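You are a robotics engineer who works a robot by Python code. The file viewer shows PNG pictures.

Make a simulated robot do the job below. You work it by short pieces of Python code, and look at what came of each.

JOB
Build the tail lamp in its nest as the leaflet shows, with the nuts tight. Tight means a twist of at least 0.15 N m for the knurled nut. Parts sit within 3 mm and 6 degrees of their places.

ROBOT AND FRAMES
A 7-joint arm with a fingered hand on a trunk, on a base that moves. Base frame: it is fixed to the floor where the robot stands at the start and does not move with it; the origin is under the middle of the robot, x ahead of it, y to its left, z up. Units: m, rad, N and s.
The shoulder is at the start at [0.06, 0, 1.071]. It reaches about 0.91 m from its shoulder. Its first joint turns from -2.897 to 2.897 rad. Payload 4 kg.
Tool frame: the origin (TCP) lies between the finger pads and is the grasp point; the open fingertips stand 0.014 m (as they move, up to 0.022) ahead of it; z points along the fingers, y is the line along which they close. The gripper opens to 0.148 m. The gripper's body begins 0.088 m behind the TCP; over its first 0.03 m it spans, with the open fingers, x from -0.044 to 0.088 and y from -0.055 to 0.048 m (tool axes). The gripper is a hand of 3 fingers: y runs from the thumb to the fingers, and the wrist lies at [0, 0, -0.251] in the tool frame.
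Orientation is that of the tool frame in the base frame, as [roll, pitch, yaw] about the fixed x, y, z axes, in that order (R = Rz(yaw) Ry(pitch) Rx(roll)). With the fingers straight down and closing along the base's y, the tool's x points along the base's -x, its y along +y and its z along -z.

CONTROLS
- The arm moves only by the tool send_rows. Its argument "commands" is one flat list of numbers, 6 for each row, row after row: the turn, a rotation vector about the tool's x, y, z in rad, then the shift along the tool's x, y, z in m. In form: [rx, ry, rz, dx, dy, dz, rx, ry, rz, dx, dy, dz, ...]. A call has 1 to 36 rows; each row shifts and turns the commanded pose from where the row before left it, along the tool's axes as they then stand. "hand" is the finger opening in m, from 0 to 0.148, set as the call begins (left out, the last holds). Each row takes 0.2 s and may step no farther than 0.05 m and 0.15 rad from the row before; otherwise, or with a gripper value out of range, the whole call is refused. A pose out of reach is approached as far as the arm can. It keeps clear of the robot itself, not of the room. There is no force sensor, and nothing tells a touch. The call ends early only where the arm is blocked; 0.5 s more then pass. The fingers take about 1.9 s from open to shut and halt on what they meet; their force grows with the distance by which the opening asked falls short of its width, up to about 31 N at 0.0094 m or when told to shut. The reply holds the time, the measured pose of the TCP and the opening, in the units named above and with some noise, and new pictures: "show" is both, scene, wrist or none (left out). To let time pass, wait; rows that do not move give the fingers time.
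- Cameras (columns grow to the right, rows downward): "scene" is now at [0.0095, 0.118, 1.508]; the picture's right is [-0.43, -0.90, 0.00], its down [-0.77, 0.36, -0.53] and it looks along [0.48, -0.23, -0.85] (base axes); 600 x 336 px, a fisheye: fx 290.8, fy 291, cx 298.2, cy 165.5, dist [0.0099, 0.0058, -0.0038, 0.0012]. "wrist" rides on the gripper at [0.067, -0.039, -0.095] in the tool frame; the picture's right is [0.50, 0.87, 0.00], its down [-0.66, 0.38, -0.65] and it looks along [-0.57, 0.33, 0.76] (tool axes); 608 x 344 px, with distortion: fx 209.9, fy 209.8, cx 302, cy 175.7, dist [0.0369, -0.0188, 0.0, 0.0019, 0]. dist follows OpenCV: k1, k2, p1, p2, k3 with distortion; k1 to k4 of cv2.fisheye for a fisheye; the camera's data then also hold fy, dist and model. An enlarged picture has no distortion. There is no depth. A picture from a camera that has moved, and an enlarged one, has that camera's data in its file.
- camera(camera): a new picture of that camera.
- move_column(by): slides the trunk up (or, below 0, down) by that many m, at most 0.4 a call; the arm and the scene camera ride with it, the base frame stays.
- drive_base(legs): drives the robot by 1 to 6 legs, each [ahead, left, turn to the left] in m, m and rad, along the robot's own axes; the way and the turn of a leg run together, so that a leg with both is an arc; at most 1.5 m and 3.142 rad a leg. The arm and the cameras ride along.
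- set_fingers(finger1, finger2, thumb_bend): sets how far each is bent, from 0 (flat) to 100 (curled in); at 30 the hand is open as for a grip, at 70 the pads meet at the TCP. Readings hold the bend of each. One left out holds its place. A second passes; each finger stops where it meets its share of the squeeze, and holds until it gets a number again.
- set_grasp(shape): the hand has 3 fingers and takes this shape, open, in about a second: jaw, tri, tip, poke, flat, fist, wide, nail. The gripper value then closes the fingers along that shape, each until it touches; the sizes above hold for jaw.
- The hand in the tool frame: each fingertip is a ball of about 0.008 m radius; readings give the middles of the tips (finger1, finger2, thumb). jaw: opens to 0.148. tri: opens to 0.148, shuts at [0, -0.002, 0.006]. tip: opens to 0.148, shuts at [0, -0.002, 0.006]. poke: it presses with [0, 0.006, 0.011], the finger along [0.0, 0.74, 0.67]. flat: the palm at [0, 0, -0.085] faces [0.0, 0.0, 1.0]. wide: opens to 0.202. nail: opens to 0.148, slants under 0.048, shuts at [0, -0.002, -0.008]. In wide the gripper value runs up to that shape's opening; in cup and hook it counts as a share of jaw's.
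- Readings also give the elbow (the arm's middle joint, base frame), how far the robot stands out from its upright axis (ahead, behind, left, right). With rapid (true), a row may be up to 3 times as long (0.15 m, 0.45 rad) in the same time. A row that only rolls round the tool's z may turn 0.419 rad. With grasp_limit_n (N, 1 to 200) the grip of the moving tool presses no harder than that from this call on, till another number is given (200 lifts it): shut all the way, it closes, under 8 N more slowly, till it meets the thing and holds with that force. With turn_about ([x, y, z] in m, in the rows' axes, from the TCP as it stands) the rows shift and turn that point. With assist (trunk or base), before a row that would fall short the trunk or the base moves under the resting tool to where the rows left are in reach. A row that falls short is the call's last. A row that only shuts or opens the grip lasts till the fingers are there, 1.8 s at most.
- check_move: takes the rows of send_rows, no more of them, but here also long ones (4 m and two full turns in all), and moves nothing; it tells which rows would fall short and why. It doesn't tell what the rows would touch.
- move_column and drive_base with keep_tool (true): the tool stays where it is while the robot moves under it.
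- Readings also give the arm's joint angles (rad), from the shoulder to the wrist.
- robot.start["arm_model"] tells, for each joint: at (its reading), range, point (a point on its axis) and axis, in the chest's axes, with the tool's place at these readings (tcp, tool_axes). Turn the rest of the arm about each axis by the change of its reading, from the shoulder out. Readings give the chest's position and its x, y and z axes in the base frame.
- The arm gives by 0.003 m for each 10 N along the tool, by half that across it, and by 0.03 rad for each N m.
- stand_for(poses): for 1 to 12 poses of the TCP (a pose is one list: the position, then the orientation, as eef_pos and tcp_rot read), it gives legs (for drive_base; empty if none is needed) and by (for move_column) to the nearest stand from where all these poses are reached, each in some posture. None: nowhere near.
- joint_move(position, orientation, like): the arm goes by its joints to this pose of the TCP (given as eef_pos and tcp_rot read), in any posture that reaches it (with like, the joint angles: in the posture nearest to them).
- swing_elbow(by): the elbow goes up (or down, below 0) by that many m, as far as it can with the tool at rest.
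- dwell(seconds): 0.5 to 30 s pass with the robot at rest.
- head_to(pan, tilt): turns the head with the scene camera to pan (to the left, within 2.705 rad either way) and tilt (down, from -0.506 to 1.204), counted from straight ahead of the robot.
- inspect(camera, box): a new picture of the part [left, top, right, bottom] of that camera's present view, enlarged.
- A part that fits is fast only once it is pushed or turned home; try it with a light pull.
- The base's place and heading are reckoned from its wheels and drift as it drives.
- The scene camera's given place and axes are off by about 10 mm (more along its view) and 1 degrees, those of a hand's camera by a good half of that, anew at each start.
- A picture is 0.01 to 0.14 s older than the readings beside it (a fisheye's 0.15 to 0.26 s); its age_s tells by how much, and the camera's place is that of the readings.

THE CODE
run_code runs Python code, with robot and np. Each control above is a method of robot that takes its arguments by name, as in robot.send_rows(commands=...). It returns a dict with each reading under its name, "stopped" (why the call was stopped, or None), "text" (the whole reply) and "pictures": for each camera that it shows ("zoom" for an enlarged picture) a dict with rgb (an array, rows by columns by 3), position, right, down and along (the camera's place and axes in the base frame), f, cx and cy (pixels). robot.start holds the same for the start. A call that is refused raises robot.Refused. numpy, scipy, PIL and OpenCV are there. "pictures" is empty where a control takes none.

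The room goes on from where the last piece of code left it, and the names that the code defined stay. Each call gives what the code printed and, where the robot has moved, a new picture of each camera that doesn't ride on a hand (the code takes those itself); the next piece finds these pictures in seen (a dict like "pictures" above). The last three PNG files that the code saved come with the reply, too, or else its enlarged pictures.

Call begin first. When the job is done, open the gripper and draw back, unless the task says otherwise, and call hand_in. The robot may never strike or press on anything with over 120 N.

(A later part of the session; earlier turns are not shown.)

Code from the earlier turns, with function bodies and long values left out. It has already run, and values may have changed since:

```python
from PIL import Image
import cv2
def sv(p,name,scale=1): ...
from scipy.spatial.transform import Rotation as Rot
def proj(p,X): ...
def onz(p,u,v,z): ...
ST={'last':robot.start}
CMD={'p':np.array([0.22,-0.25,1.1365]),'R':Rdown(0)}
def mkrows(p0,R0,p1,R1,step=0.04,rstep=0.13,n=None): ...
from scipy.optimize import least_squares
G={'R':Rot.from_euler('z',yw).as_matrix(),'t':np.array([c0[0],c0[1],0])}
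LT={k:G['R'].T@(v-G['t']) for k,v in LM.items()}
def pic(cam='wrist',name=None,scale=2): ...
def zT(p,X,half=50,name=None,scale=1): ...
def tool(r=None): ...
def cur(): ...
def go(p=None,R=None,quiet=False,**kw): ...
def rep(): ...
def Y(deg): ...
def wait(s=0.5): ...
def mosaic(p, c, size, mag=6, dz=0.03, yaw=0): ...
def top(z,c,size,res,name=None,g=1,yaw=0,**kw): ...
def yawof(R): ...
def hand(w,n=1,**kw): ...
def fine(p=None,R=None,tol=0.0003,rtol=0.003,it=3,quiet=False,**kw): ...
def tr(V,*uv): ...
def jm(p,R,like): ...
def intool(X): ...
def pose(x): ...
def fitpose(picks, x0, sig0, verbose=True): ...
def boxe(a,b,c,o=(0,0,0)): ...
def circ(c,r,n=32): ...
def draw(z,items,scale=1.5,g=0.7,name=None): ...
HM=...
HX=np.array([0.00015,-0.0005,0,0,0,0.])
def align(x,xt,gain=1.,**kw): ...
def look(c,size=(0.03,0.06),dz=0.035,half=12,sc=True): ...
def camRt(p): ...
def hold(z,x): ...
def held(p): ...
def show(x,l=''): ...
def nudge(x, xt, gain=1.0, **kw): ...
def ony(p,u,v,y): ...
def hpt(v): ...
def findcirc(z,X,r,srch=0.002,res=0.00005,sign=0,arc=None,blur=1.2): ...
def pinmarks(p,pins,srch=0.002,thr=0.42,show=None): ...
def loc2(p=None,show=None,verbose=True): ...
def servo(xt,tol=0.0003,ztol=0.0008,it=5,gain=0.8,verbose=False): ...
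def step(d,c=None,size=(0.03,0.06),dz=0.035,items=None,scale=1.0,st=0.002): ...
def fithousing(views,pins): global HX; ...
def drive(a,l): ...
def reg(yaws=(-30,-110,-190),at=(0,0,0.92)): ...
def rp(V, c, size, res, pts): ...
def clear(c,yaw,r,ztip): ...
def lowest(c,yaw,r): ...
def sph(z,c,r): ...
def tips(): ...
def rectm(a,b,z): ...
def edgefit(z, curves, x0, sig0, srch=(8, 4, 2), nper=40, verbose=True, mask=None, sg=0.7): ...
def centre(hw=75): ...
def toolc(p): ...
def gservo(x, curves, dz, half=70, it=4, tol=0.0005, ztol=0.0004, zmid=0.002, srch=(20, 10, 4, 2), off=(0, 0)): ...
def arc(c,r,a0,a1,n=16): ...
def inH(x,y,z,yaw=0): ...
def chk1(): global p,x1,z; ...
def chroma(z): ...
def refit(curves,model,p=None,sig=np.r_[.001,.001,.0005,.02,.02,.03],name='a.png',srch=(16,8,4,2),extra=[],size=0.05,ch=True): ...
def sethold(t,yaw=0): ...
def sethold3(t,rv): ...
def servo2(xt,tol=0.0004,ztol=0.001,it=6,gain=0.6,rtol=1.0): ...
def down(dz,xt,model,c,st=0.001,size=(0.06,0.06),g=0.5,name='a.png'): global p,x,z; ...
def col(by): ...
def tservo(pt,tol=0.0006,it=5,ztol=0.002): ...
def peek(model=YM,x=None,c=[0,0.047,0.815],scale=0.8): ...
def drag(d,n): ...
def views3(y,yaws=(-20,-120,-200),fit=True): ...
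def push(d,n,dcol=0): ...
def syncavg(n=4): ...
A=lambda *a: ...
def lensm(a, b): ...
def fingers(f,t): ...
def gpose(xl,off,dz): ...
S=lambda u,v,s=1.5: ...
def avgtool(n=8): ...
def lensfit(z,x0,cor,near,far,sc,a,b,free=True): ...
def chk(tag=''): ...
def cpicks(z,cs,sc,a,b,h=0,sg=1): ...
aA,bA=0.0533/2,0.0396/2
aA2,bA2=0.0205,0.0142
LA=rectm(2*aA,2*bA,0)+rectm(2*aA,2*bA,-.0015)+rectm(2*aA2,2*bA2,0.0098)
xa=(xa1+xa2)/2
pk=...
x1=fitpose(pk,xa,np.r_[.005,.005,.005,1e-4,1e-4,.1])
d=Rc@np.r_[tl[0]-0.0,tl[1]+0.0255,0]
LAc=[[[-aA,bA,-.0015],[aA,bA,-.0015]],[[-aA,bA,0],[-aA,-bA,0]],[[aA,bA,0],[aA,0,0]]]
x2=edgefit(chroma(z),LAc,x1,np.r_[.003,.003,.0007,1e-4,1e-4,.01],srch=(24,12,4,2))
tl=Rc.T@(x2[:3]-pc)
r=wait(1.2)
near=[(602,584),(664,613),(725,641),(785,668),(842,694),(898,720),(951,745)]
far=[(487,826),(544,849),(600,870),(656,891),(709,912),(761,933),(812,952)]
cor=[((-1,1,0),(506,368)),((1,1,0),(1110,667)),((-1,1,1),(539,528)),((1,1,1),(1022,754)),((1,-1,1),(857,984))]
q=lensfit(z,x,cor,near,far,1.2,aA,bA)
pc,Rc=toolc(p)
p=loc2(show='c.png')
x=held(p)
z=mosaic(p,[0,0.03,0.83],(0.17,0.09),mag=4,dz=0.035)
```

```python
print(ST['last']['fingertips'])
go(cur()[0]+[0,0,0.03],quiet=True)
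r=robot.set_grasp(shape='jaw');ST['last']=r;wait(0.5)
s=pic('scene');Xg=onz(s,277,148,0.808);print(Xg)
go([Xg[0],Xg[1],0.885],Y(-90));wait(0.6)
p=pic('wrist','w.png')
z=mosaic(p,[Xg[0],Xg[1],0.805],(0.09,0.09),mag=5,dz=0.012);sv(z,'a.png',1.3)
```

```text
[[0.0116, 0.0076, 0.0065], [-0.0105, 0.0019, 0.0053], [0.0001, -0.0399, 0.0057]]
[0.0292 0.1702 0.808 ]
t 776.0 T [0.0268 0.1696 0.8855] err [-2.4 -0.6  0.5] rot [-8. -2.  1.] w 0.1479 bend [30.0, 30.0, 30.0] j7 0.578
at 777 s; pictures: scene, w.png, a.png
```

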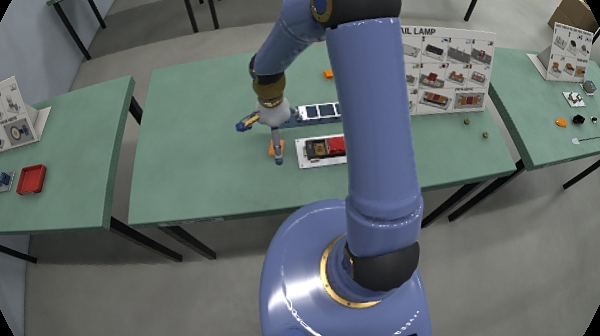

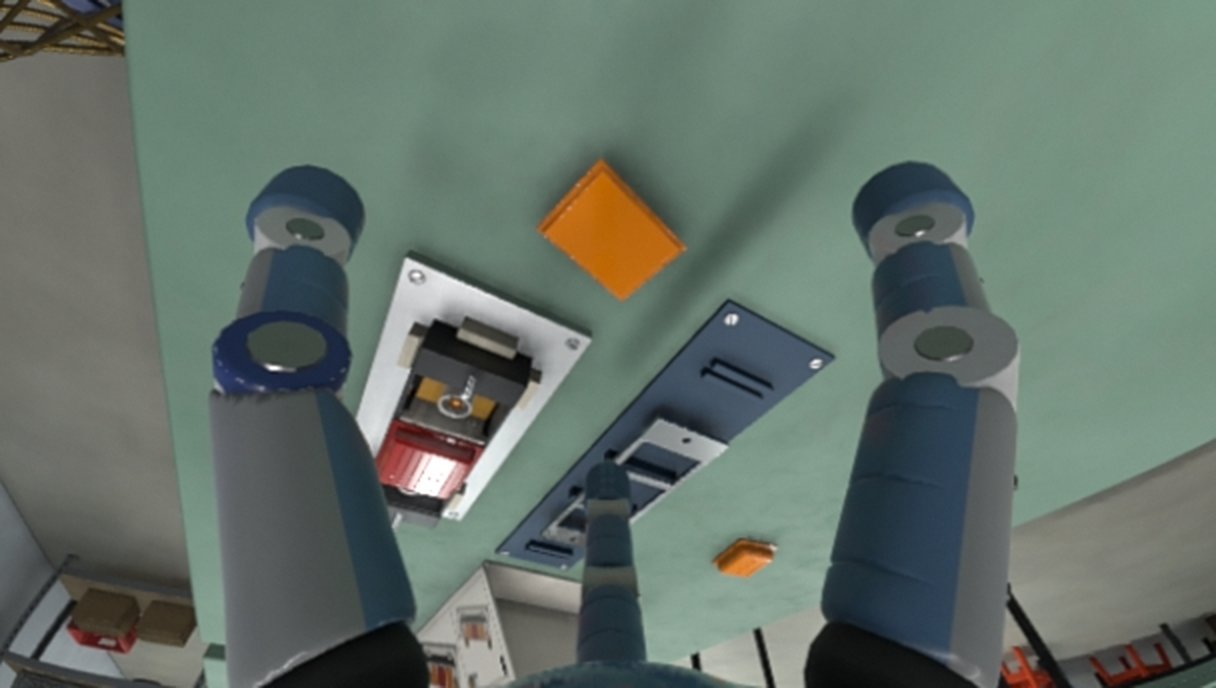

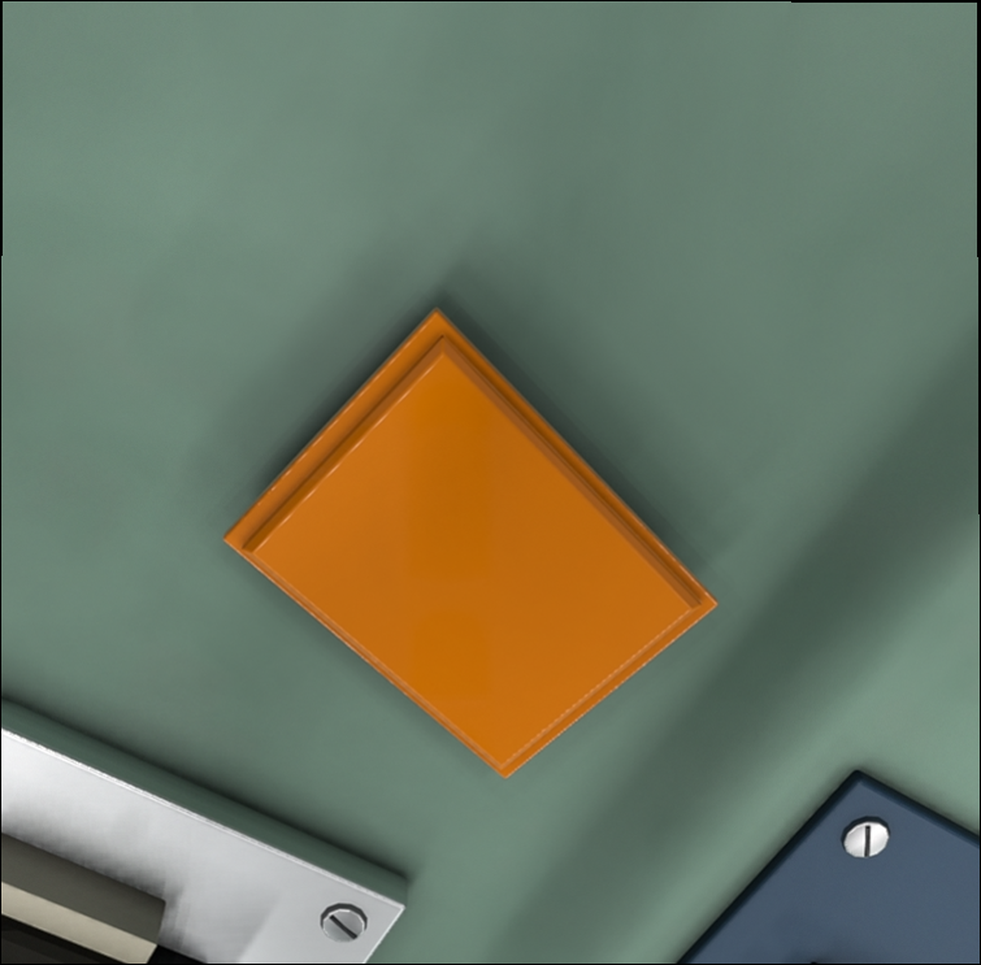

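```python
zU=z
PU=np.array([onz(z,*S(u,v,1.3),0.8113) for u,v in[(437,310),(718,603),(505,778),(224,540)]]).reshape(4,3)
print(PU,np.linalg.norm(PU-np.roll(PU,1,0),axis=1),PU.mean(0));d=(PU[1]-PU[0]+PU[2]-PU[3]);print(np.degrees(np.arctan2(d[1],d[0])))
def toB(p,R): return list(G['R']@np.array(p)+G['t'])+list(Rot.from_matrix(G['R']@R).as_euler('xyz'))
RH1=np.array([[0,1,0],[0,0,1],[1,0,0.]]).T;RH2=RH1@np.diag([-1,-1,1])
for y0 in(0.25,0.35,0.45):
    r=robot.stand_for(poses=[[float(v) for v in toB([-0.17,y0,0.81],R)] for R in(RH1,RH2)]+[[float(v) for v in toB([-0.15,y0,0.82],Y(-90))]]);print(y0,r['text'][:300])
print(robot.start['arm_model'])
```

```text
[[ 0.0097  0.1976  0.8113]
 [ 0.0612  0.1842  0.8113]
 [ 0.0513  0.1456  0.8113]
 [-0.0002  0.1589  0.8113]] [0.0399 0.0533 0.0398 0.0532] [0.0305 0.1716 0.8113]
-14.582170659661262
0.25 legs: []
by: 0.0
0.35 legs: []
by: 0.0
0.45 legs: []
by: 0.0
{'at': [0.03875, -0.29042, -0.76725, 1.93941, -0.20246, 1.41738, -2.32391], 'range': [[-2.86234, 2.86234], [-1.46608, 2.05949], [-2.56563, 2.56563], [0.03491, 2.56563], [-2.86234, 2.86234], [-2.00713, 2.00713], [-3.00197, 3.00197]], 'point': [[0.06, 0.0, -0.1617], [0.06, 0.0, 0.0002], [0.0312, 0.0011, 0.0969], [-0.0121, -0.0226, 0.3302], [0.0615, -0.1016, 0.3497], [0.22, -0.2503, 0.3161], [0.22, -0.2503, 0.2461]], 'axis': [[0.0, 0.0, -1.0], [0.0387, 0.9992, 0.0], [-0.2861, 0.0111, 0.9581], [0.6925, 0.6935, 0.1987], [0.7209, -0.6759, -0.153], [0.684, 0.7295, 0.0001], [0.0, 0.0002, -1.0]], 'slides': [False, False, False, False, False, False, False], 'tcp': [0.22, -0.2502, 0.0654], 'tool_axes': [[-1.0, 0.0001, 0.0], [0.0001, 1.0, 0.0002], [0.0, 0.0002, -1.0]]}
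at 777 s; pictures: scene
```

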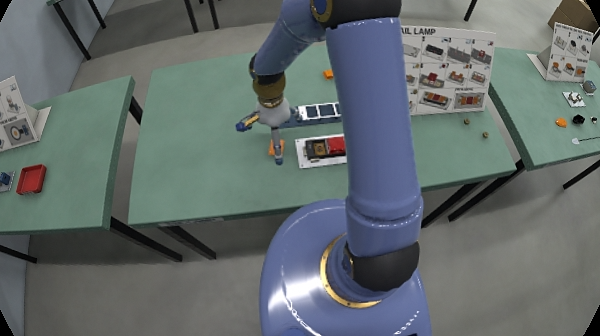

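```python
chkp=chk
def chk(P,R,P0=None,R0=None):
    rows=mkrows(CMD['p'] if P0 is None else P0,CMD['R'] if R0 is None else R0,P,R,n=4)
    return robot.check_move(commands=[float(x) for r in rows for x in r])['text']
print(LT)
XU=np.r_[PU.mean(0),0,0,np.radians(-14.58)]
go([-0.13,0.42,0.90],Y(0));wait(0.6)
p=pic('wrist','w.png')
im=top(p,[-0.15,0.42,0.80],(0.30,0.16),0.0003,name='a.png')
print(ST['last']['joint angles'])
```

```text
{'nBL': array([0.0418, 0.1066, 0.8094]), 'nBR': array([ 0.0418, -0.1066,  0.8094]), 'nFL': array([-0.0418,  0.1066,  0.8094]), 'nFR': array([-0.0418, -0.1066,  0.8094]), 'sFL': array([0.1076, 0.1615, 0.8052]), 'sBL': array([0.1715, 0.1615, 0.8052]), 'sFR': array([ 0.1076, -0.1615,  0.8052]), 'sBR': array([ 0.1715, -0.1615,  0.8052])}
t 779.6 T [-0.1309  0.4197  0.9013] err [-0.9 -0.3  1.3] rot [-5. -2.  2.] w 0.1479 bend [30.0, 30.0, 30.0] j7 -0.052
[-0.494, 0.721, 0.674, 1.876, -0.635, 0.773, -0.052]
at 780 s; pictures: scene, w.png, a.png
```

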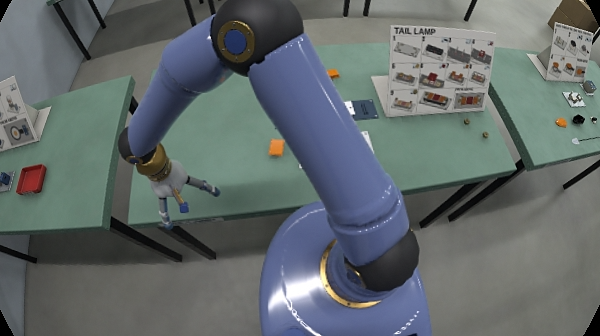

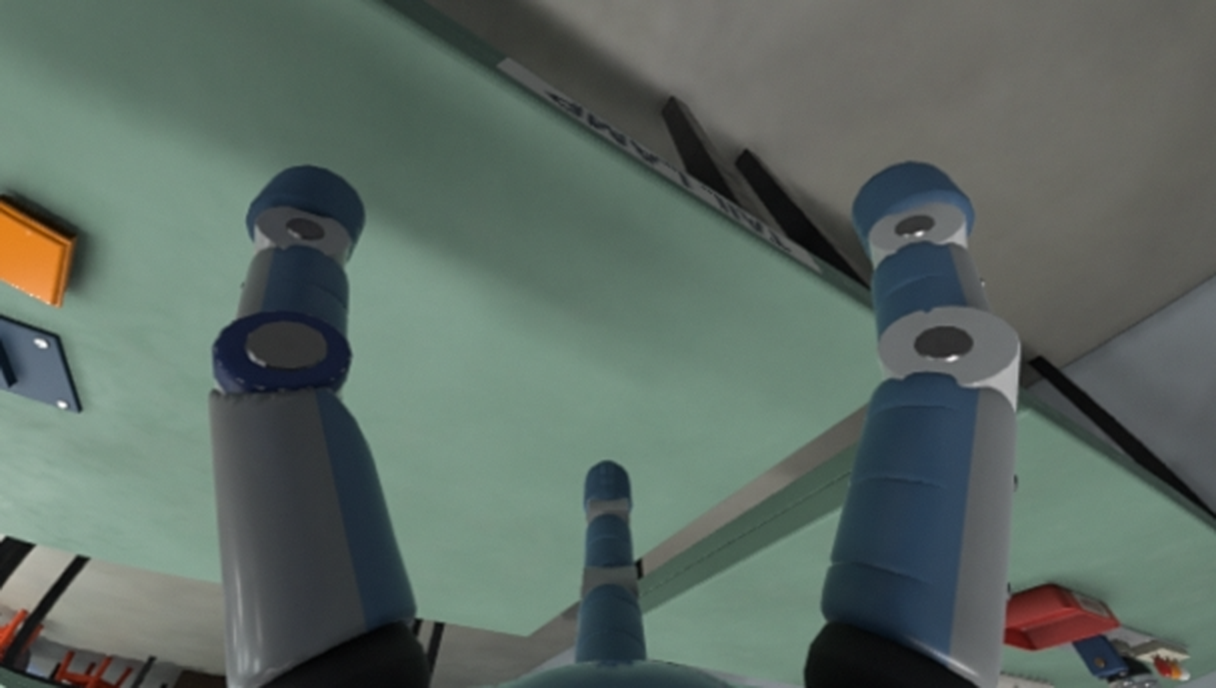

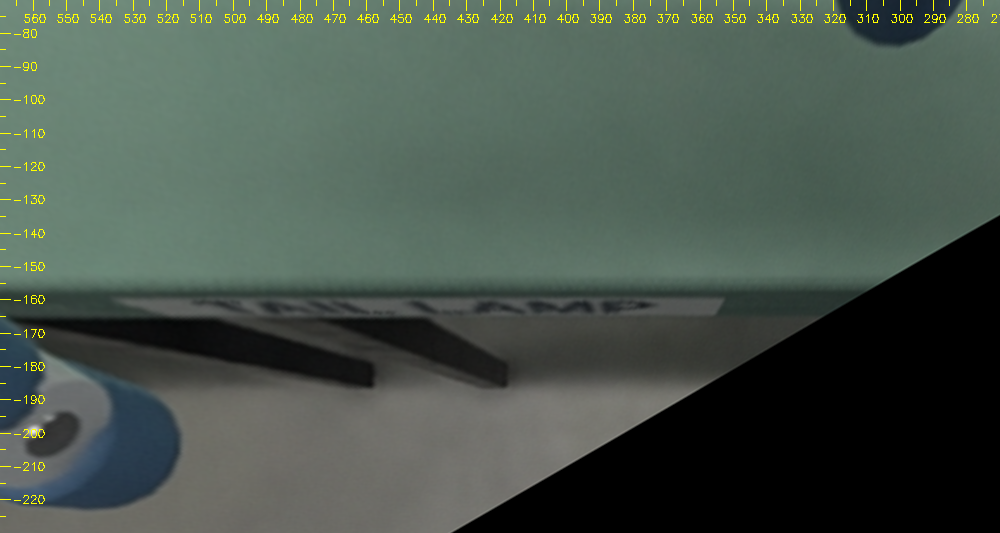

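```python
z=zT(p,[-0.156,0.34,0.80],50,name='a.png',scale=1.5)
AM=robot.start['arm_model']
def fk(qj,r=None):
    r=r or ST['last'];R=np.eye(3);t=np.zeros(3);pts=[]
    for i in range(7):
        a=np.array(AM['axis'][i]);pt=np.array(AM['point'][i]);pts.append(R@pt+t)
        Ri=Rot.from_rotvec(a/np.linalg.norm(a)*(qj[i]-AM['at'][i])).as_matrix();t=t+R@(pt-Ri@pt);R=R@Ri
    Cx=np.array(r['chest axes']).T;Cp=np.array(r['chest position'])
    tT=lambda v:G['R'].T@(Cx@v+Cp-G['t'])
    return tT(R@np.array(AM['tcp'])+t),G['R'].T@Cx@R@np.array(AM['tool_axes']).T,[tT(v) for v in pts]
print(fk(ST['last']['joint angles'])[:2],tool())
lo,hi=np.array(AM['range']).T
def ik(p,R,q0,w=0.02):
    def f(qj):
        pp,RR,_=fk(qj);return np.r_[(pp-p)*10,Rot.from_matrix(RR@R.T).as_rotvec()*3,(qj-q0)*w]
    s=least_squares(f,np.clip(q0,lo+.01,hi-.01),bounds=(lo,hi));return s.x,np.linalg.norm(f(s.x)[:6])
qj=np.array(ST['last']['joint angles'])
def path(qj,wps,n=8):
    p0,R0,_=fk(qj)
    for p1,R1 in wps:
        rv=Rot.from_matrix(R1@R0.T).as_rotvec();e_=0
        for s in np.linspace(0,1,n+1)[1:]:
            qj,e=ik(p0+(np.array(p1)-p0)*s,Rot.from_rotvec(rv*s).as_matrix()@R0,qj);e_=max(e_,e)
        print(np.array(p1),qj.round(2),round(e_,3),'elbow',fk(qj)[2][3].round(2));p0,R0=np.array(p1),R1
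    return qj
RHr=lambda deg:RH1@Rot.from_euler('z',deg,degrees=True).as_matrix()
for sg in(1,-1):
    path(qj,[([-0.2,0.42,0.9],Y(-90)),([-0.2,0.42,0.87],RH1),([-0.17,0.42,0.81],RH1),([-0.15,0.42,0.87],RHr(90*sg)),([-0.17,0.42,0.81],RHr(180*sg))])
```

```text
(array([-0.1302,  0.4217,  0.902 ]), array([[-1.    , -0.0021,  0.001 ],
       [-0.0021,  1.    , -0.0029],
       [-0.0011, -0.0029, -1.    ]])) (array([-0.131 ,  0.4199,  0.901 ]), array([[-1.    ,  0.0004,  0.002 ],
       [ 0.0004,  1.    , -0.0036],
       [-0.002 , -0.0036, -1.    ]]))
[-0.2   0.42  0.9 ] [-0.9   0.56  0.3   2.01 -0.28  0.6   1.39] 0.0 elbow [-0.25  0.21  1.4 ]
[-0.2   0.42  0.87] [-2.18  1.37 -0.43  1.8  -1.01  1.2   2.93] 0.0 elbow [-0.55  0.33  1.17]
[-0.17  0.42  0.81] [-2.11  1.54 -0.43  1.66 -1.02  1.17  2.98] 0.0 elbow [-0.53  0.34  1.11]
[-0.15  0.42  0.87] [-2.75  2.06 -1.27  1.98  0.72  0.66  3.  ] 0.497 elbow [-0.63  0.18  0.96]
[-0.17  0.42  0.81] [-2.4   1.74 -0.74  1.66  2.59 -0.92  2.68] 1.098 elbow [-0.59  0.28  1.05]
[-0.2   0.42  0.9 ] [-0.9   0.56  0.3   2.01 -0.28  0.6   1.39] 0.0 elbow [-0.25  0.21  1.4 ]
[-0.2   0.42  0.87] [-2.18  1.37 -0.43  1.8  -1.01  1.2   2.93] 0.0 elbow [-0.55  0.33  1.17]
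[-0.17  0.42  0.81] [-2.11  1.54 -0.43  1.66 -1.02  1.17  2.98] 0.0 elbow [-0.53  0.34  1.11]
[-0.15  0.42  0.87] [-1.96  1.33 -0.32  1.83 -1.25  1.27  1.48] 0.0 elbow [-0.48  0.36  1.18]
[-0.17  0.42  0.81] [-1.85  1.47 -0.15  1.66 -1.3   1.43 -0.05] 0.0 elbow [-0.46  0.37  1.13]
at 780 s; pictures: a.png
```

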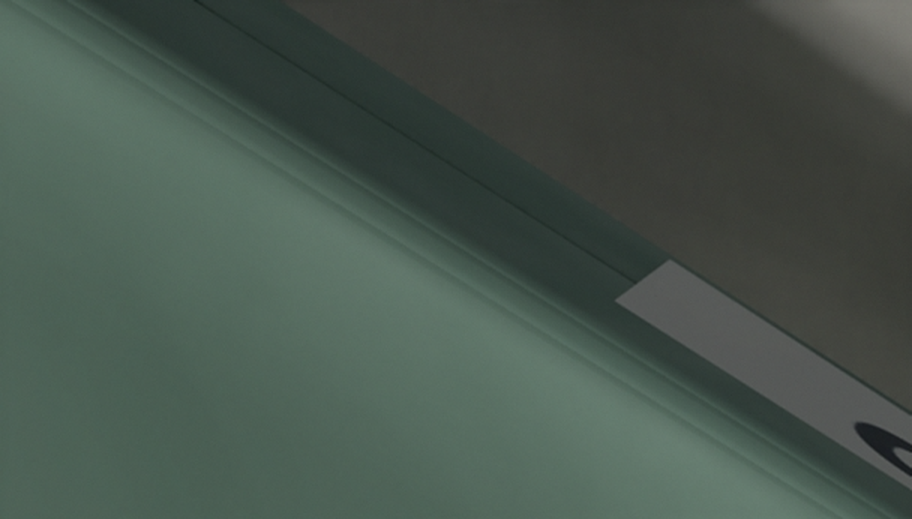

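```python
def ikj(p,R,q0,j,val):
    def f(qj):
        pp,RR,_=fk(qj);return np.r_[(pp-p)*10,Rot.from_matrix(RR@R.T).as_rotvec()*3,(qj[j]-val)*1]
    s=least_squares(f,np.clip(q0,lo+.01,hi-.01),bounds=(lo,hi));return s.x,np.linalg.norm(f(s.x))
for y0 in(0.36,0.42,0.5):
    q1=np.array([-2.11,1.54,-0.43,1.66,-1.02,1.17,2.98])
    for j3 in(-0.4,0,0.4,0.8,1.2,1.6):
        q1,e=ikj(np.array([-0.18,y0,0.81]),RH1,q1,2,j3);print(y0,q1.round(2),round(e,3),fk(q1)[2][3].round(2))
```

```text
0.36 [-2.31  1.59 -0.49  1.83 -0.84  1.02  3.  ] 0.108 [-0.58  0.3   1.09]
0.36 [-2.13  1.52 -0.35  1.77 -0.98  1.21  3.  ] 0.445 [-0.54  0.33  1.11]
0.36 [-1.28  1.55  0.45  1.7  -1.78  2.01  3.  ] 0.607 [-0.29  0.37  1.11]
0.36 [-1.23  1.53  0.49  1.73 -1.81  2.01  3.  ] 0.688 [-0.27  0.37  1.11]
0.36 [-1.19  1.51  0.53  1.77 -1.83  2.01  3.  ] 0.93 [-0.26  0.36  1.12]
0.36 [-1.15  1.5   0.57  1.8  -1.85  2.01  3.  ] 1.243 [-0.25  0.36  1.12]
0.42 [-2.11  1.53 -0.4   1.66 -1.03  1.2   2.98] 0.0 [-0.53  0.34  1.11]
0.42 [-1.81  1.47 -0.09  1.59 -1.3   1.51  3.  ] 0.206 [-0.45  0.37  1.13]
0.42 [-1.32  1.56  0.45  1.6  -1.82  2.01  3.  ] 0.204 [-0.3   0.37  1.1 ]
0.42 [-1.28  1.55  0.49  1.63 -1.85  2.01  3.  ] 0.384 [-0.29  0.37  1.11]
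0.42 [-1.24  1.53  0.53  1.66 -1.87  2.01  3.  ] 0.735 [-0.28  0.37  1.11]
0.42 [-1.21  1.52  0.57  1.68 -1.89  2.01  3.  ] 1.105 [-0.27  0.36  1.12]
0.5 [-2.    1.58 -0.4   1.34 -1.04  1.31  2.76] 0.0 [-0.49  0.35  1.09]
0.5 [-1.71  1.52 -0.    1.34 -1.44  1.61  2.86] 0.0 [-0.41  0.38  1.11]
0.5 [-1.41  1.58  0.4   1.34 -1.83  1.92  2.84] 0.0 [-0.33  0.38  1.09]
0.5 [-1.3   1.62  0.56  1.34 -2.    2.01  2.79] 0.263 [-0.3   0.37  1.08]
0.5 [-1.26  1.64  0.62  1.33 -2.06  2.01  2.75] 0.631 [-0.29  0.37  1.08]
0.5 [-1.21  1.67  0.7   1.3  -2.15  2.01  2.68] 0.996 [-0.27  0.36  1.07]
at 780 s; pictures: none, as the robot has not moved
```

```python
for back in(0.2,0.3,0.4):
  for y0 in(0.2,0.3):
    print('back',back,'y0',y0)
    q1,_=ik(np.array([-0.15+back,y0,0.9]),Y(-90),np.array([-0.5,0.7,0.,1.9,0,0.5,0.8]))
    path(q1,[([-0.2+back,y0,0.87],RH1),([-0.17+back,y0,0.81],RH1),([-0.15+back,y0,0.87],RHr(-90)),([-0.17+back,y0,0.81],RHr(-180))])
ims=[]
for pan in(2.7,-2.7):
    r=robot.head_to(pan=pan,tilt=0.95);ims.append(r['pictures']['scene']['rgb'])
r=robot.head_to(pan=0.3,tilt=1.08);ST['last']=r
Image.fromarray(np.hstack(ims)).save('a.png')
```

```text
back 0.2 y0 0.2
[0.   0.2  0.87] [-1.54  1.49 -0.39  2.33  1.27 -1.31  0.72] 0.0 elbow [-0.34  0.38  1.12]
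[0.03 0.2  0.81] [-1.46  1.65 -0.4   2.12  1.26 -1.3   0.69] 0.0 elbow [-0.32  0.37  1.07]
[0.05 0.2  0.87] [-1.66  1.64 -0.63  2.26  1.21 -1.03 -0.74] 0.0 elbow [-0.38  0.38  1.08]
[0.03 0.2  0.81] [-1.83  1.85 -0.59  2.12  1.44 -0.88 -2.34] 0.0 elbow [-0.43  0.35  1.01]
back 0.2 y0 0.3
[0.   0.3  0.87] [-2.1   1.7  -0.77  2.12  1.71 -0.62  0.4 ] 0.001 elbow [-0.51  0.34  1.06]
[0.03 0.3  0.81] [-1.98  1.85 -0.74  1.92  1.76 -0.66  0.38] 0.0 elbow [-0.47  0.34  1.01]
[0.05 0.3  0.87] [-1.95  1.74 -0.84  2.06  1.54 -0.61 -1.08] 0.0 elbow [-0.47  0.36  1.05]
[0.03 0.3  0.81] [-1.9   1.78 -0.69  1.92  1.68 -0.76 -2.74] 0.0 elbow [-0.45  0.35  1.03]
back 0.3 y0 0.2
[0.1  0.2  0.87] [-1.21  1.43 -0.48  2.16  0.97 -1.37  0.6 ] 0.0 elbow [-0.23  0.35  1.14]
[0.13 0.2  0.81] [-1.14  1.6  -0.47  1.93  0.99 -1.35  0.56] 0.0 elbow [-0.21  0.34  1.09]
[0.15 0.2  0.87] [-1.42  1.67 -0.79  2.05  1.01 -0.99 -0.76] 0.0 elbow [-0.29  0.37  1.07]
[0.13 0.2  0.81] [-1.68  2.02 -0.85  1.93  1.29 -0.7  -2.24] 0.0 elbow [-0.37  0.34  0.96]
back 0.3 y0 0.3
[0.1  0.3  0.87] [-1.85  1.81 -0.93  1.97  1.44 -0.55  0.57] 0.0 elbow [-0.43  0.36  1.03]
[0.13 0.3  0.81] [-1.72  1.93 -0.9   1.74  1.57 -0.61  0.46] 0.0 elbow [-0.39  0.35  0.99]
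[0.15 0.3  0.87] [-1.78  1.96 -1.09  1.86  1.4  -0.4  -0.9 ] 0.0 elbow [-0.4   0.35  0.99]
[0.13 0.3  0.81] [-1.78  2.   -0.96  1.75  1.65 -0.51 -2.68] 0.0 elbow [-0.4   0.34  0.97]
back 0.4 y0 0.2
[0.2  0.2  0.87] [-1.    1.42 -0.54  1.91  0.79 -1.28  0.47] 0.0 elbow [-0.17  0.31  1.15]
[0.23 0.2  0.81] [-0.91  1.59 -0.52  1.66  0.82 -1.24  0.42] 0.0 elbow [-0.15  0.3   1.09]
[0.25 0.2  0.87] [-1.2   1.7  -0.91  1.76  0.9  -0.89 -0.83] 0.0 elbow [-0.22  0.34  1.06]
[0.23 0.2  0.81] [-1.39  2.06 -1.05  1.66  1.18 -0.66 -2.28] 0.0 elbow [-0.29  0.32  0.96]
back 0.4 y0 0.3
[0.2  0.3  0.87] [-1.52  1.78 -1.    1.72  1.26 -0.62  0.56] 0.001 elbow [-0.32  0.36  1.04]
[0.23 0.3  0.81] [-1.38  1.9  -0.97  1.47  1.41 -0.66  0.4 ] 0.0 elbow [-0.28  0.34  1.  ]
[0.25 0.3  0.87] [-1.47  1.98 -1.23  1.57  1.33 -0.4  -0.94] 0.0 elbow [-0.3   0.34  0.99]
[0.23 0.3  0.81] [-1.48  2.06 -1.14  1.47  1.59 -0.47 -2.72] 0.0 elbow [-0.31  0.33  0.96]
at 791 s; pictures: scene, a.png
```

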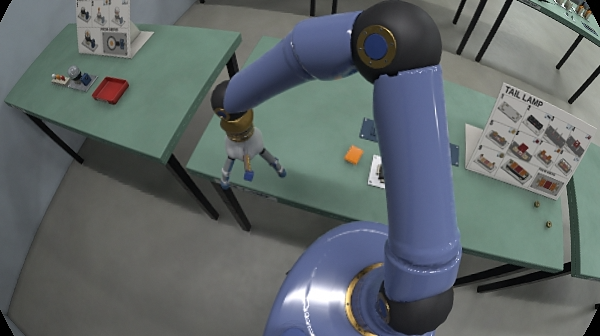

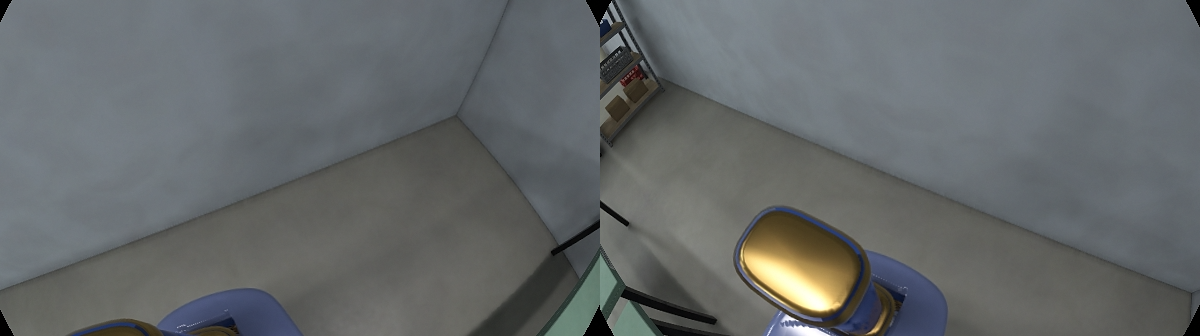

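```python
aA,bA=0.0533/2,0.0398/2
LU=rectm(2*aA,2*bA,0)+rectm(2*aA,2*bA,-.0015)
Ru=Y(-14.58);pu=XU[:3]+Ru@[0,0.0184,0];pu[2]=0.8163
go([-0.05,0.25,0.90],Ru,quiet=True)
go(pu+[0,0,0.045],Ru,quiet=True)
r=robot.set_fingers(finger1=63,finger2=63,thumb_bend=44);ST['last']=r;wait(2.0)
go(pu+[0,0,0.02],step=0.01);wait(0.6);print(ST['last']['fingertips'])
p=pic();z=mosaic(p,XU[:3],(0.075,0.075),mag=5,dz=0.006)
LUc=[[[-aA,-bA,0],[-aA,bA,0]],[[aA,-bA,0],[aA,bA,0]],[[-aA,-bA,0],[aA,-bA,0]],[[-aA,bA,0],[aA,bA,0]]]
x2=edgefit(chroma(z),LUc,XU,np.r_[.003,.003,.001,1e-4,1e-4,.02],srch=(24,12,4,2))
pc,Rc=toolc(p);tl=Rc.T@(x2[:3]-pc);print('in tool',tl,tool()[0])
draw(z,[(LU,x2,(0,255,0))],scale=1.3,name='a.png')
```

```text
t 797.3 T [0.0339 0.1881 0.8389] err [-1.2 -1.3  2.6] rot [0. 3. 1.] w 0.0544 bend [63.0, 63.0, 45.0] j7 -0.401
[[0.0178, 0.0096, 0.006], [-0.0177, 0.0107, 0.0064], [0.0001, -0.0559, 0.0062]]
edge fit [ 28.84 171.6  811.85] [ -0.    -0.   -14.55] n 264 med 0.34 in 1.0
in tool [-0.0001 -0.0171  0.0276] [0.0336 0.1882 0.8392]
at 798 s; pictures: scene, a.png
```

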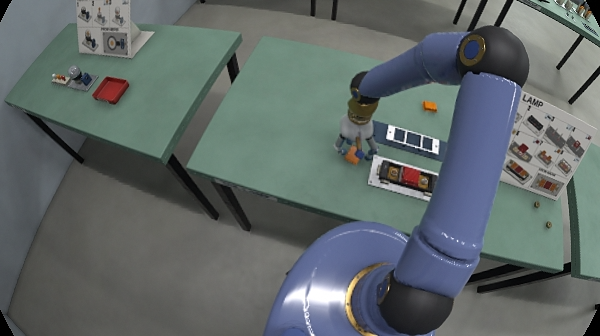

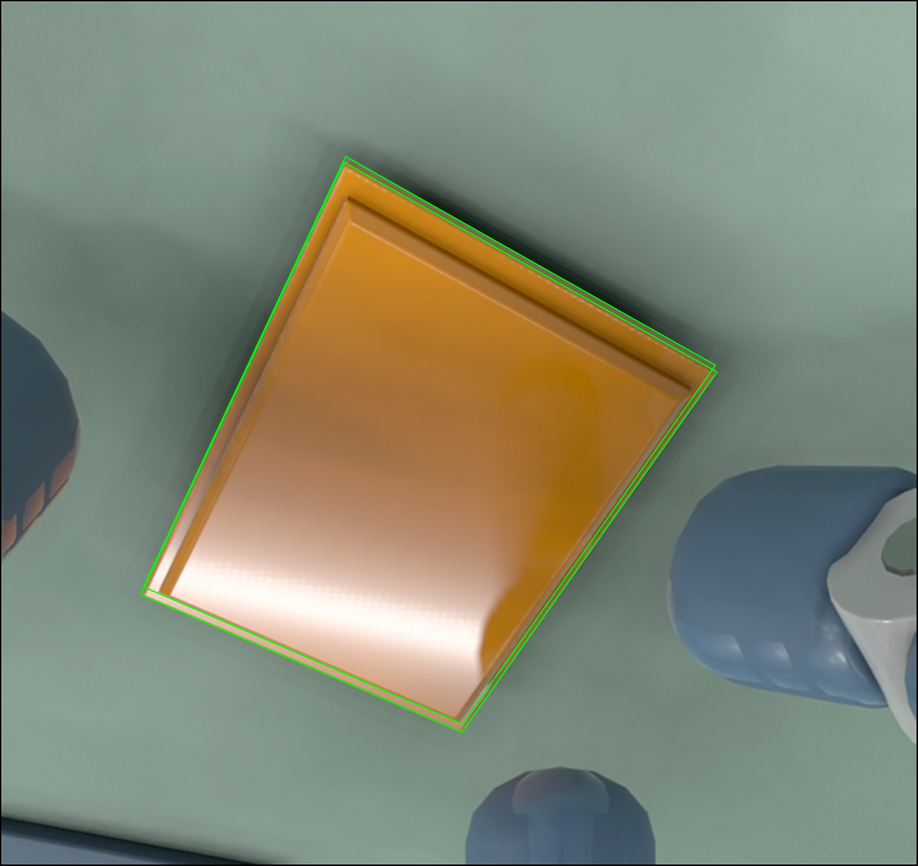

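```python
go(cur()[0]+Rc@[0,0.002,0],quiet=True,step=0.003);wait(0.6)
col(-0.012)
p=pic();z=mosaic(p,XU[:3],(0.075,0.075),mag=5,dz=0.006)
x2=edgefit(chroma(z),LUc,x2,np.r_[.003,.003,.002,1e-4,1e-4,.02],srch=(24,12,4,2))
pc,Rc=toolc(p);tl=Rc.T@(x2[:3]-pc);print('in tool',tl,tool()[0])
draw(z,[(LU,x2,(0,255,0))],scale=1.0,name='b.png')
if tl[1]<-0.0178 and abs(tl[0])<0.003:
    col(-np.clip(tl[2]-0.005,0.008,0.0115));rep()
    r=robot.set_fingers(thumb_bend=56);ST['last']=r;r=wait(1.0);print(r['bend'],r['fingertips'],r['gripper_width'])
    p=pic();x2[:3]+=Rc@[0,0.004,0];z=mosaic(p,x2[:3],(0.075,0.075),mag=5,dz=0.006)
    draw(z,[(LU,x2,(0,255,0))],scale=1.3,name='a.png')
```

```text
edge fit [ 28.81 172.14 810.95] [ -0.    -0.   -14.46] n 264 med 0.25 in 1.0
in tool [-0.0001 -0.0199  0.0154] [0.0345 0.1908 0.8273]
t 801.8 T [0.0341 0.1921 0.8168] err [-1.5  0.7  2.9] rot [-0.  1.  1.] w 0.0542 bend [63.0, 63.0, 45.0] j7 -0.387
[62.0, 63.0, 53.0] [[0.0186, 0.0116, 0.0059], [-0.0184, 0.0111, 0.0061], [0.0006, -0.0391, 0.0063]] 0.0397
at 804 s; pictures: scene, b.png, a.png
```

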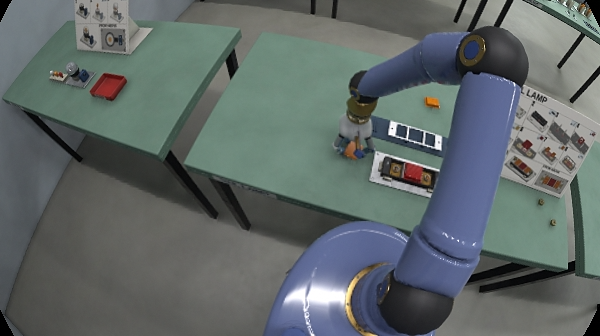

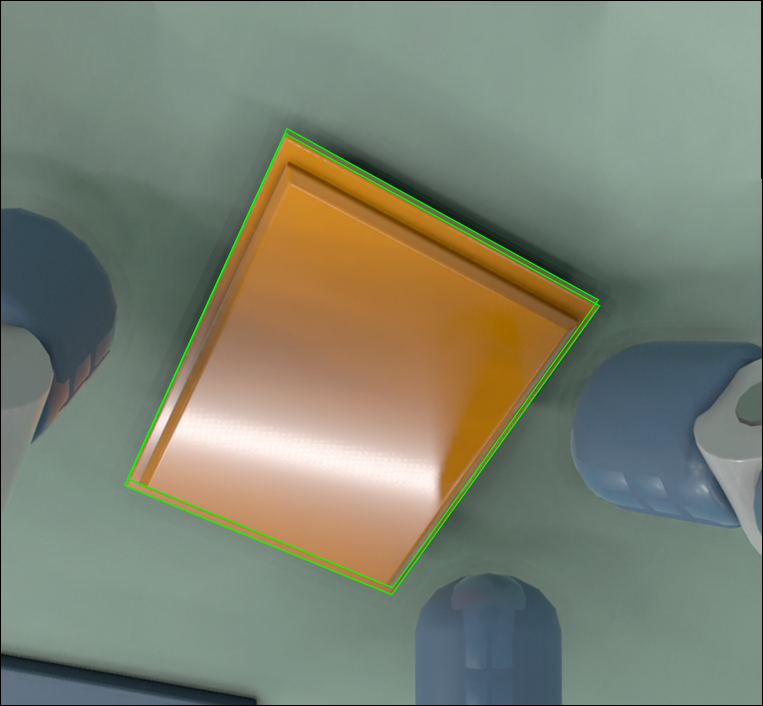

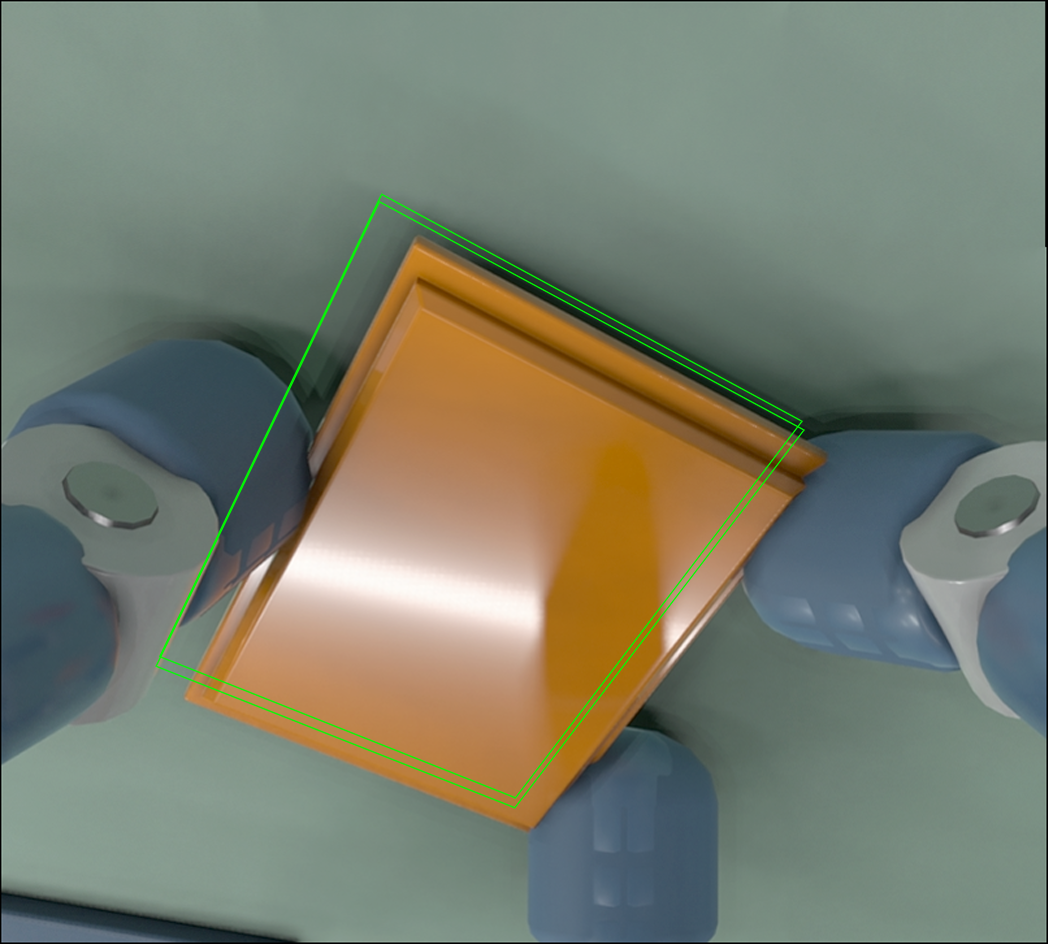

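```python
pk=cpicks(z,[(-1,-1,415,242),(-1,1,826,462),(1,-1,186,697),(1,1,528,830)],1.3,aA,bA)
x3=fitpose(pk,x2,np.r_[.005,.005,.005,.05,.05,.1]);hold(z,x3)
pc,Rc=toolc(p);print(Rc.T@(x3[:3]-pc))
col(0.005)
def refitU(name='a.png'):
    p=pic();x=held(p);z=mosaic(p,x[:3],(0.085,0.075),mag=5,dz=0.006)
    draw(z,[(LU,x,(0,255,0))],scale=1.2,name=name);return p,z,x
p,z,x=refitU('b.png')
c0=cur()[0]
go([-0.11,0.235,c0[2]],Y(0),step=0.012,rstep=0.03);wait(0.6)
p,z,x=refitU();print(x[:3],np.degrees(x[3:]),ST['last']['bend'])
```

```text
pos [ 32.66 179.09 810.71] rot deg [ -0.96  -1.11 -15.01] sd [0.19 0.07 0.29] [0.35 0.31 0.13] res [ 1.   0.9 -1.5 -0.1 -3.1 -1.6  3.8  0.6]
[-0.0012 -0.0127  0.0073]
t 808.3 T [-0.113   0.236   0.8223] err [-3.   1.   3.4] rot [-1.  1. -1.] w 0.0397 bend [62.0, 63.0, 53.0] j7 -0.148
[-0.1107  0.2218  0.8155] [-0.9588 -1.0993 -0.5277] [62.0, 63.0, 53.0]
at 809 s; pictures: scene, b.png, a.png
```

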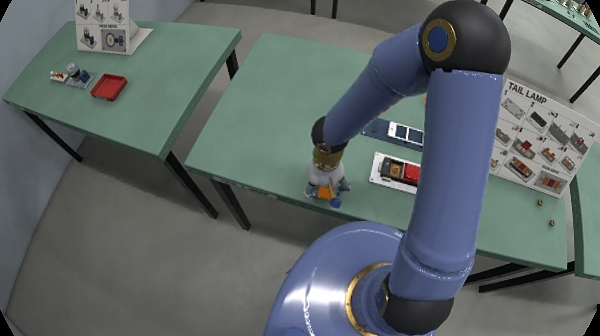

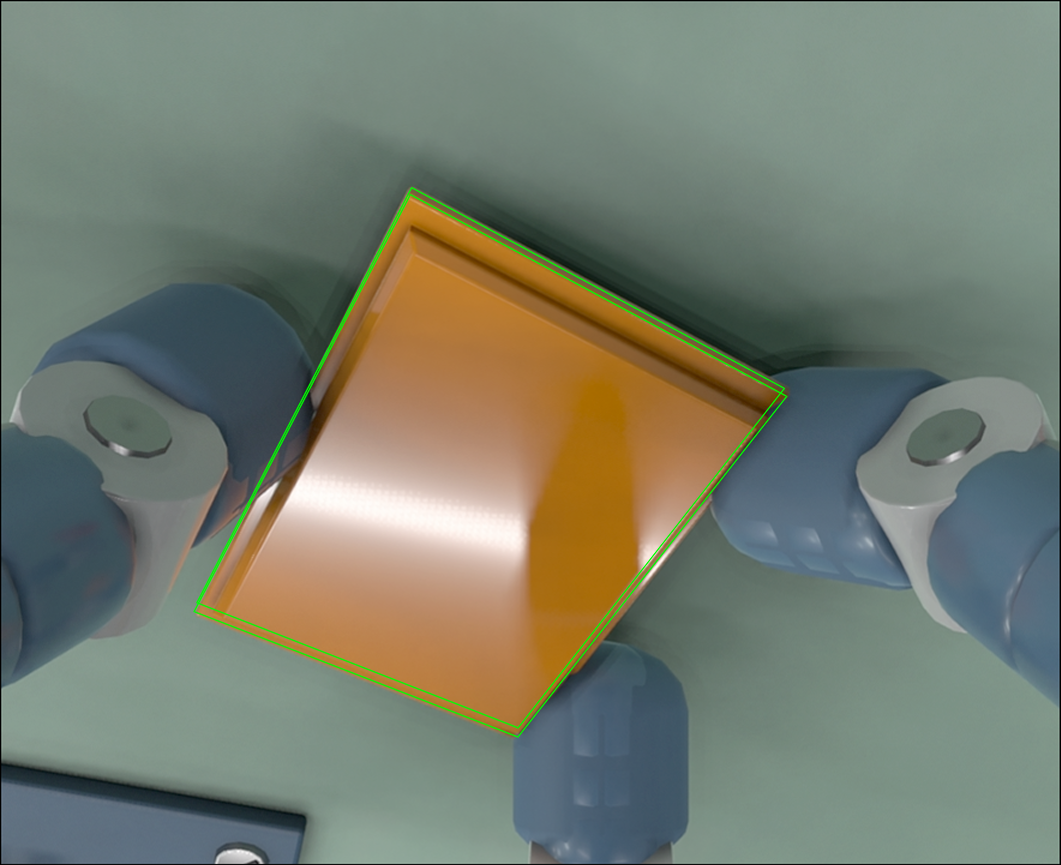

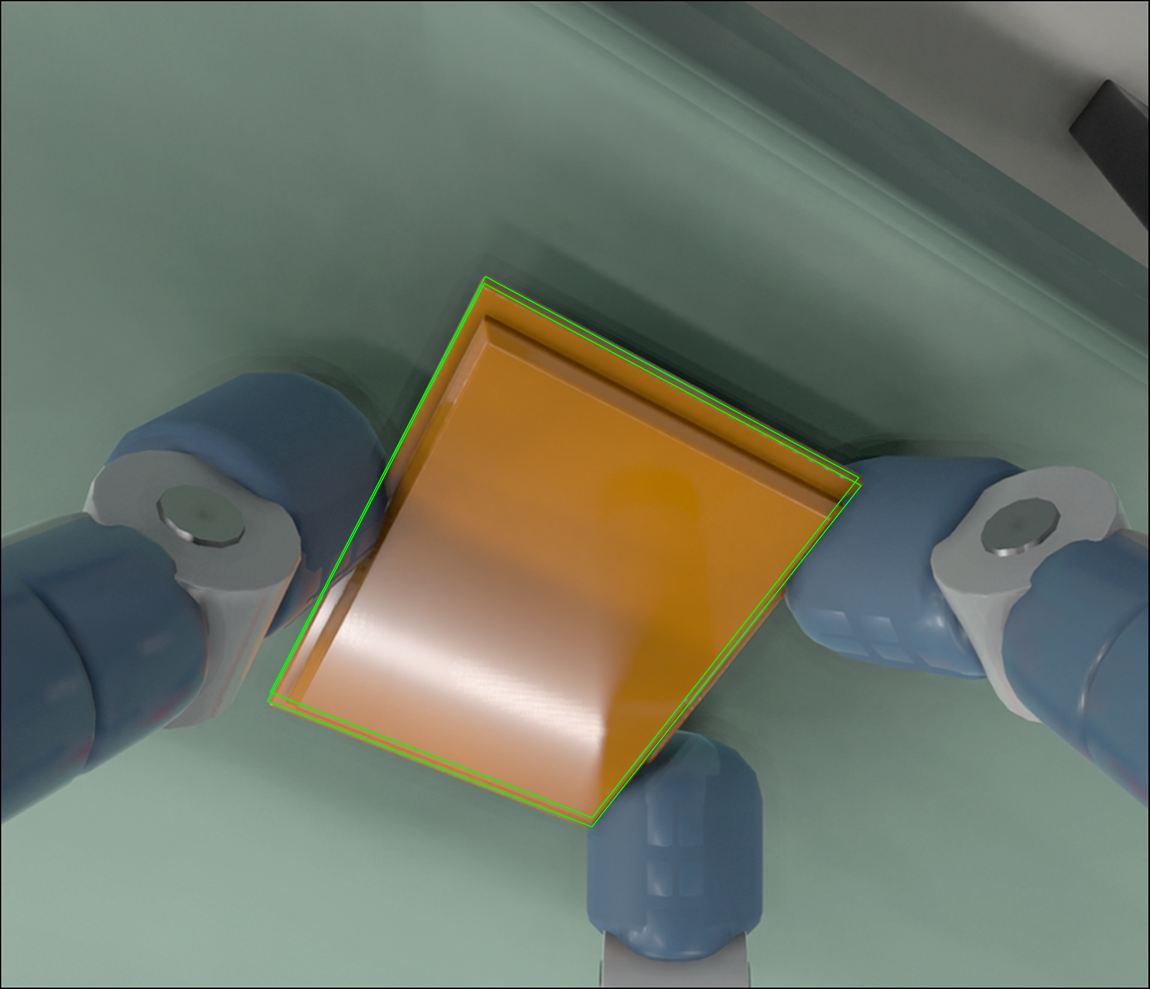

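```python
def edgeprof(p,y,name=None):
    z=zT(p,[-0.156,y,0.80],55)
    xs=np.arange(-0.175,-0.135,0.0001);ys=np.linspace(y-0.012,y+0.012,25)
    P=np.array([[x_,y_,0.8] for x_ in xs for y_ in ys]);uv=proj(z,P).astype(np.float32)
    I=cv2.remap(z['rgb'].astype(np.float32),uv[:,0].reshape(len(xs),-1),uv[:,1].reshape(len(xs),-1),cv2.INTER_LINEAR).mean(1)[:,1]
    return xs,I,z
xs,I,ze=edgeprof(p,0.19)
print(p['position'])
for x_,i in list(zip(xs,I))[100:300:5]: print('%.1f:%.0f'%(x_*1000,i),end=' ')
sv(ze,'a.png',1.5)
```

```text
[-0.1828  0.1921  0.921 ]
-165.0:46 -164.5:49 -164.0:48 -163.5:49 -163.0:49 -162.5:49 -162.0:46 -161.5:49 -161.0:49 -160.5:49 -160.0:49 -159.5:48 -159.0:48 -158.5:50 -158.0:64 -157.5:82 -157.0:78 -156.5:88 -156.0:93 -155.5:104 -155.0:97 -154.5:105 -154.0:111 -153.5:114 -153.0:115 -152.5:114 -152.0:114 -151.5:113 -151.0:113 -150.5:112 -150.0:112 -149.5:110 -149.0:110 -148.5:108 -148.0:107 -147.5:106 -147.0:105 -146.5:104 -146.0:102 -145.5:101
at 809 s; pictures: a.png
```

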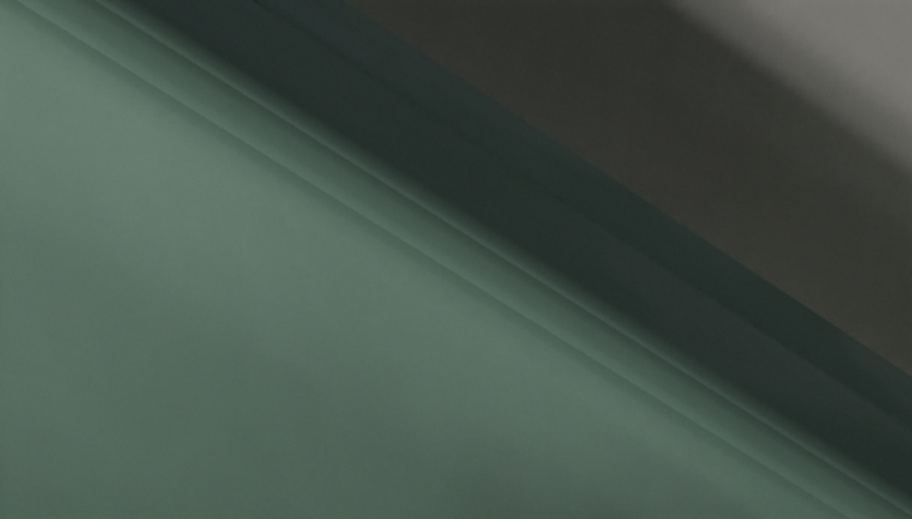

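```python
def face(p,y):
    xs,I,ze=edgeprof(p,y);g=np.convolve(np.gradient(I),np.ones(5)/5,'same');m=(xs>-0.166)&(xs<-0.150);xd=xs[m][g[m].argmax()]
    c=p['position'];return xd+(xd-c[0])*0.004/(c[2]-0.8),xd
print(face(p,0.19))
go(cur()[0]+[-0.034,0,0],Y(0.4),step=0.006,quiet=True);wait(0.7)
for i in range(4):
    p=pic();x=held(p);xf,_=face(p,0.178);e=(xf+0.009)-x[0];print('face',xf,'lens',x[:3],'to go',e)
    if abs(e)<0.0005: break
    go(cur()[0]+[e*0.85,0,0],quiet=True,step=0.003);wait(0.7)
p,z,x=refitU();print(np.degrees(x[3:]),tool()[0])
```

```text
(np.float64(-0.15707614885340246), np.float64(-0.15790000000000187))
face -0.15677025875271297 lens [-0.1453  0.2228  0.8159] to go -0.0024605561783573593
face -0.15800413638584387 lens [-0.1481  0.2223  0.8151] to go -0.0008715703107595174
face -0.15799846008413984 lens [-0.1482  0.2224  0.8148] to go -0.0008435212482664489
face -0.15686924333979782 lens [-0.1481  0.2219  0.8151] to go 0.0002574692144042823
[-0.8186 -1.1525 -0.0524] [-0.1493  0.2349  0.8226]
at 815 s; pictures: scene, a.png
```

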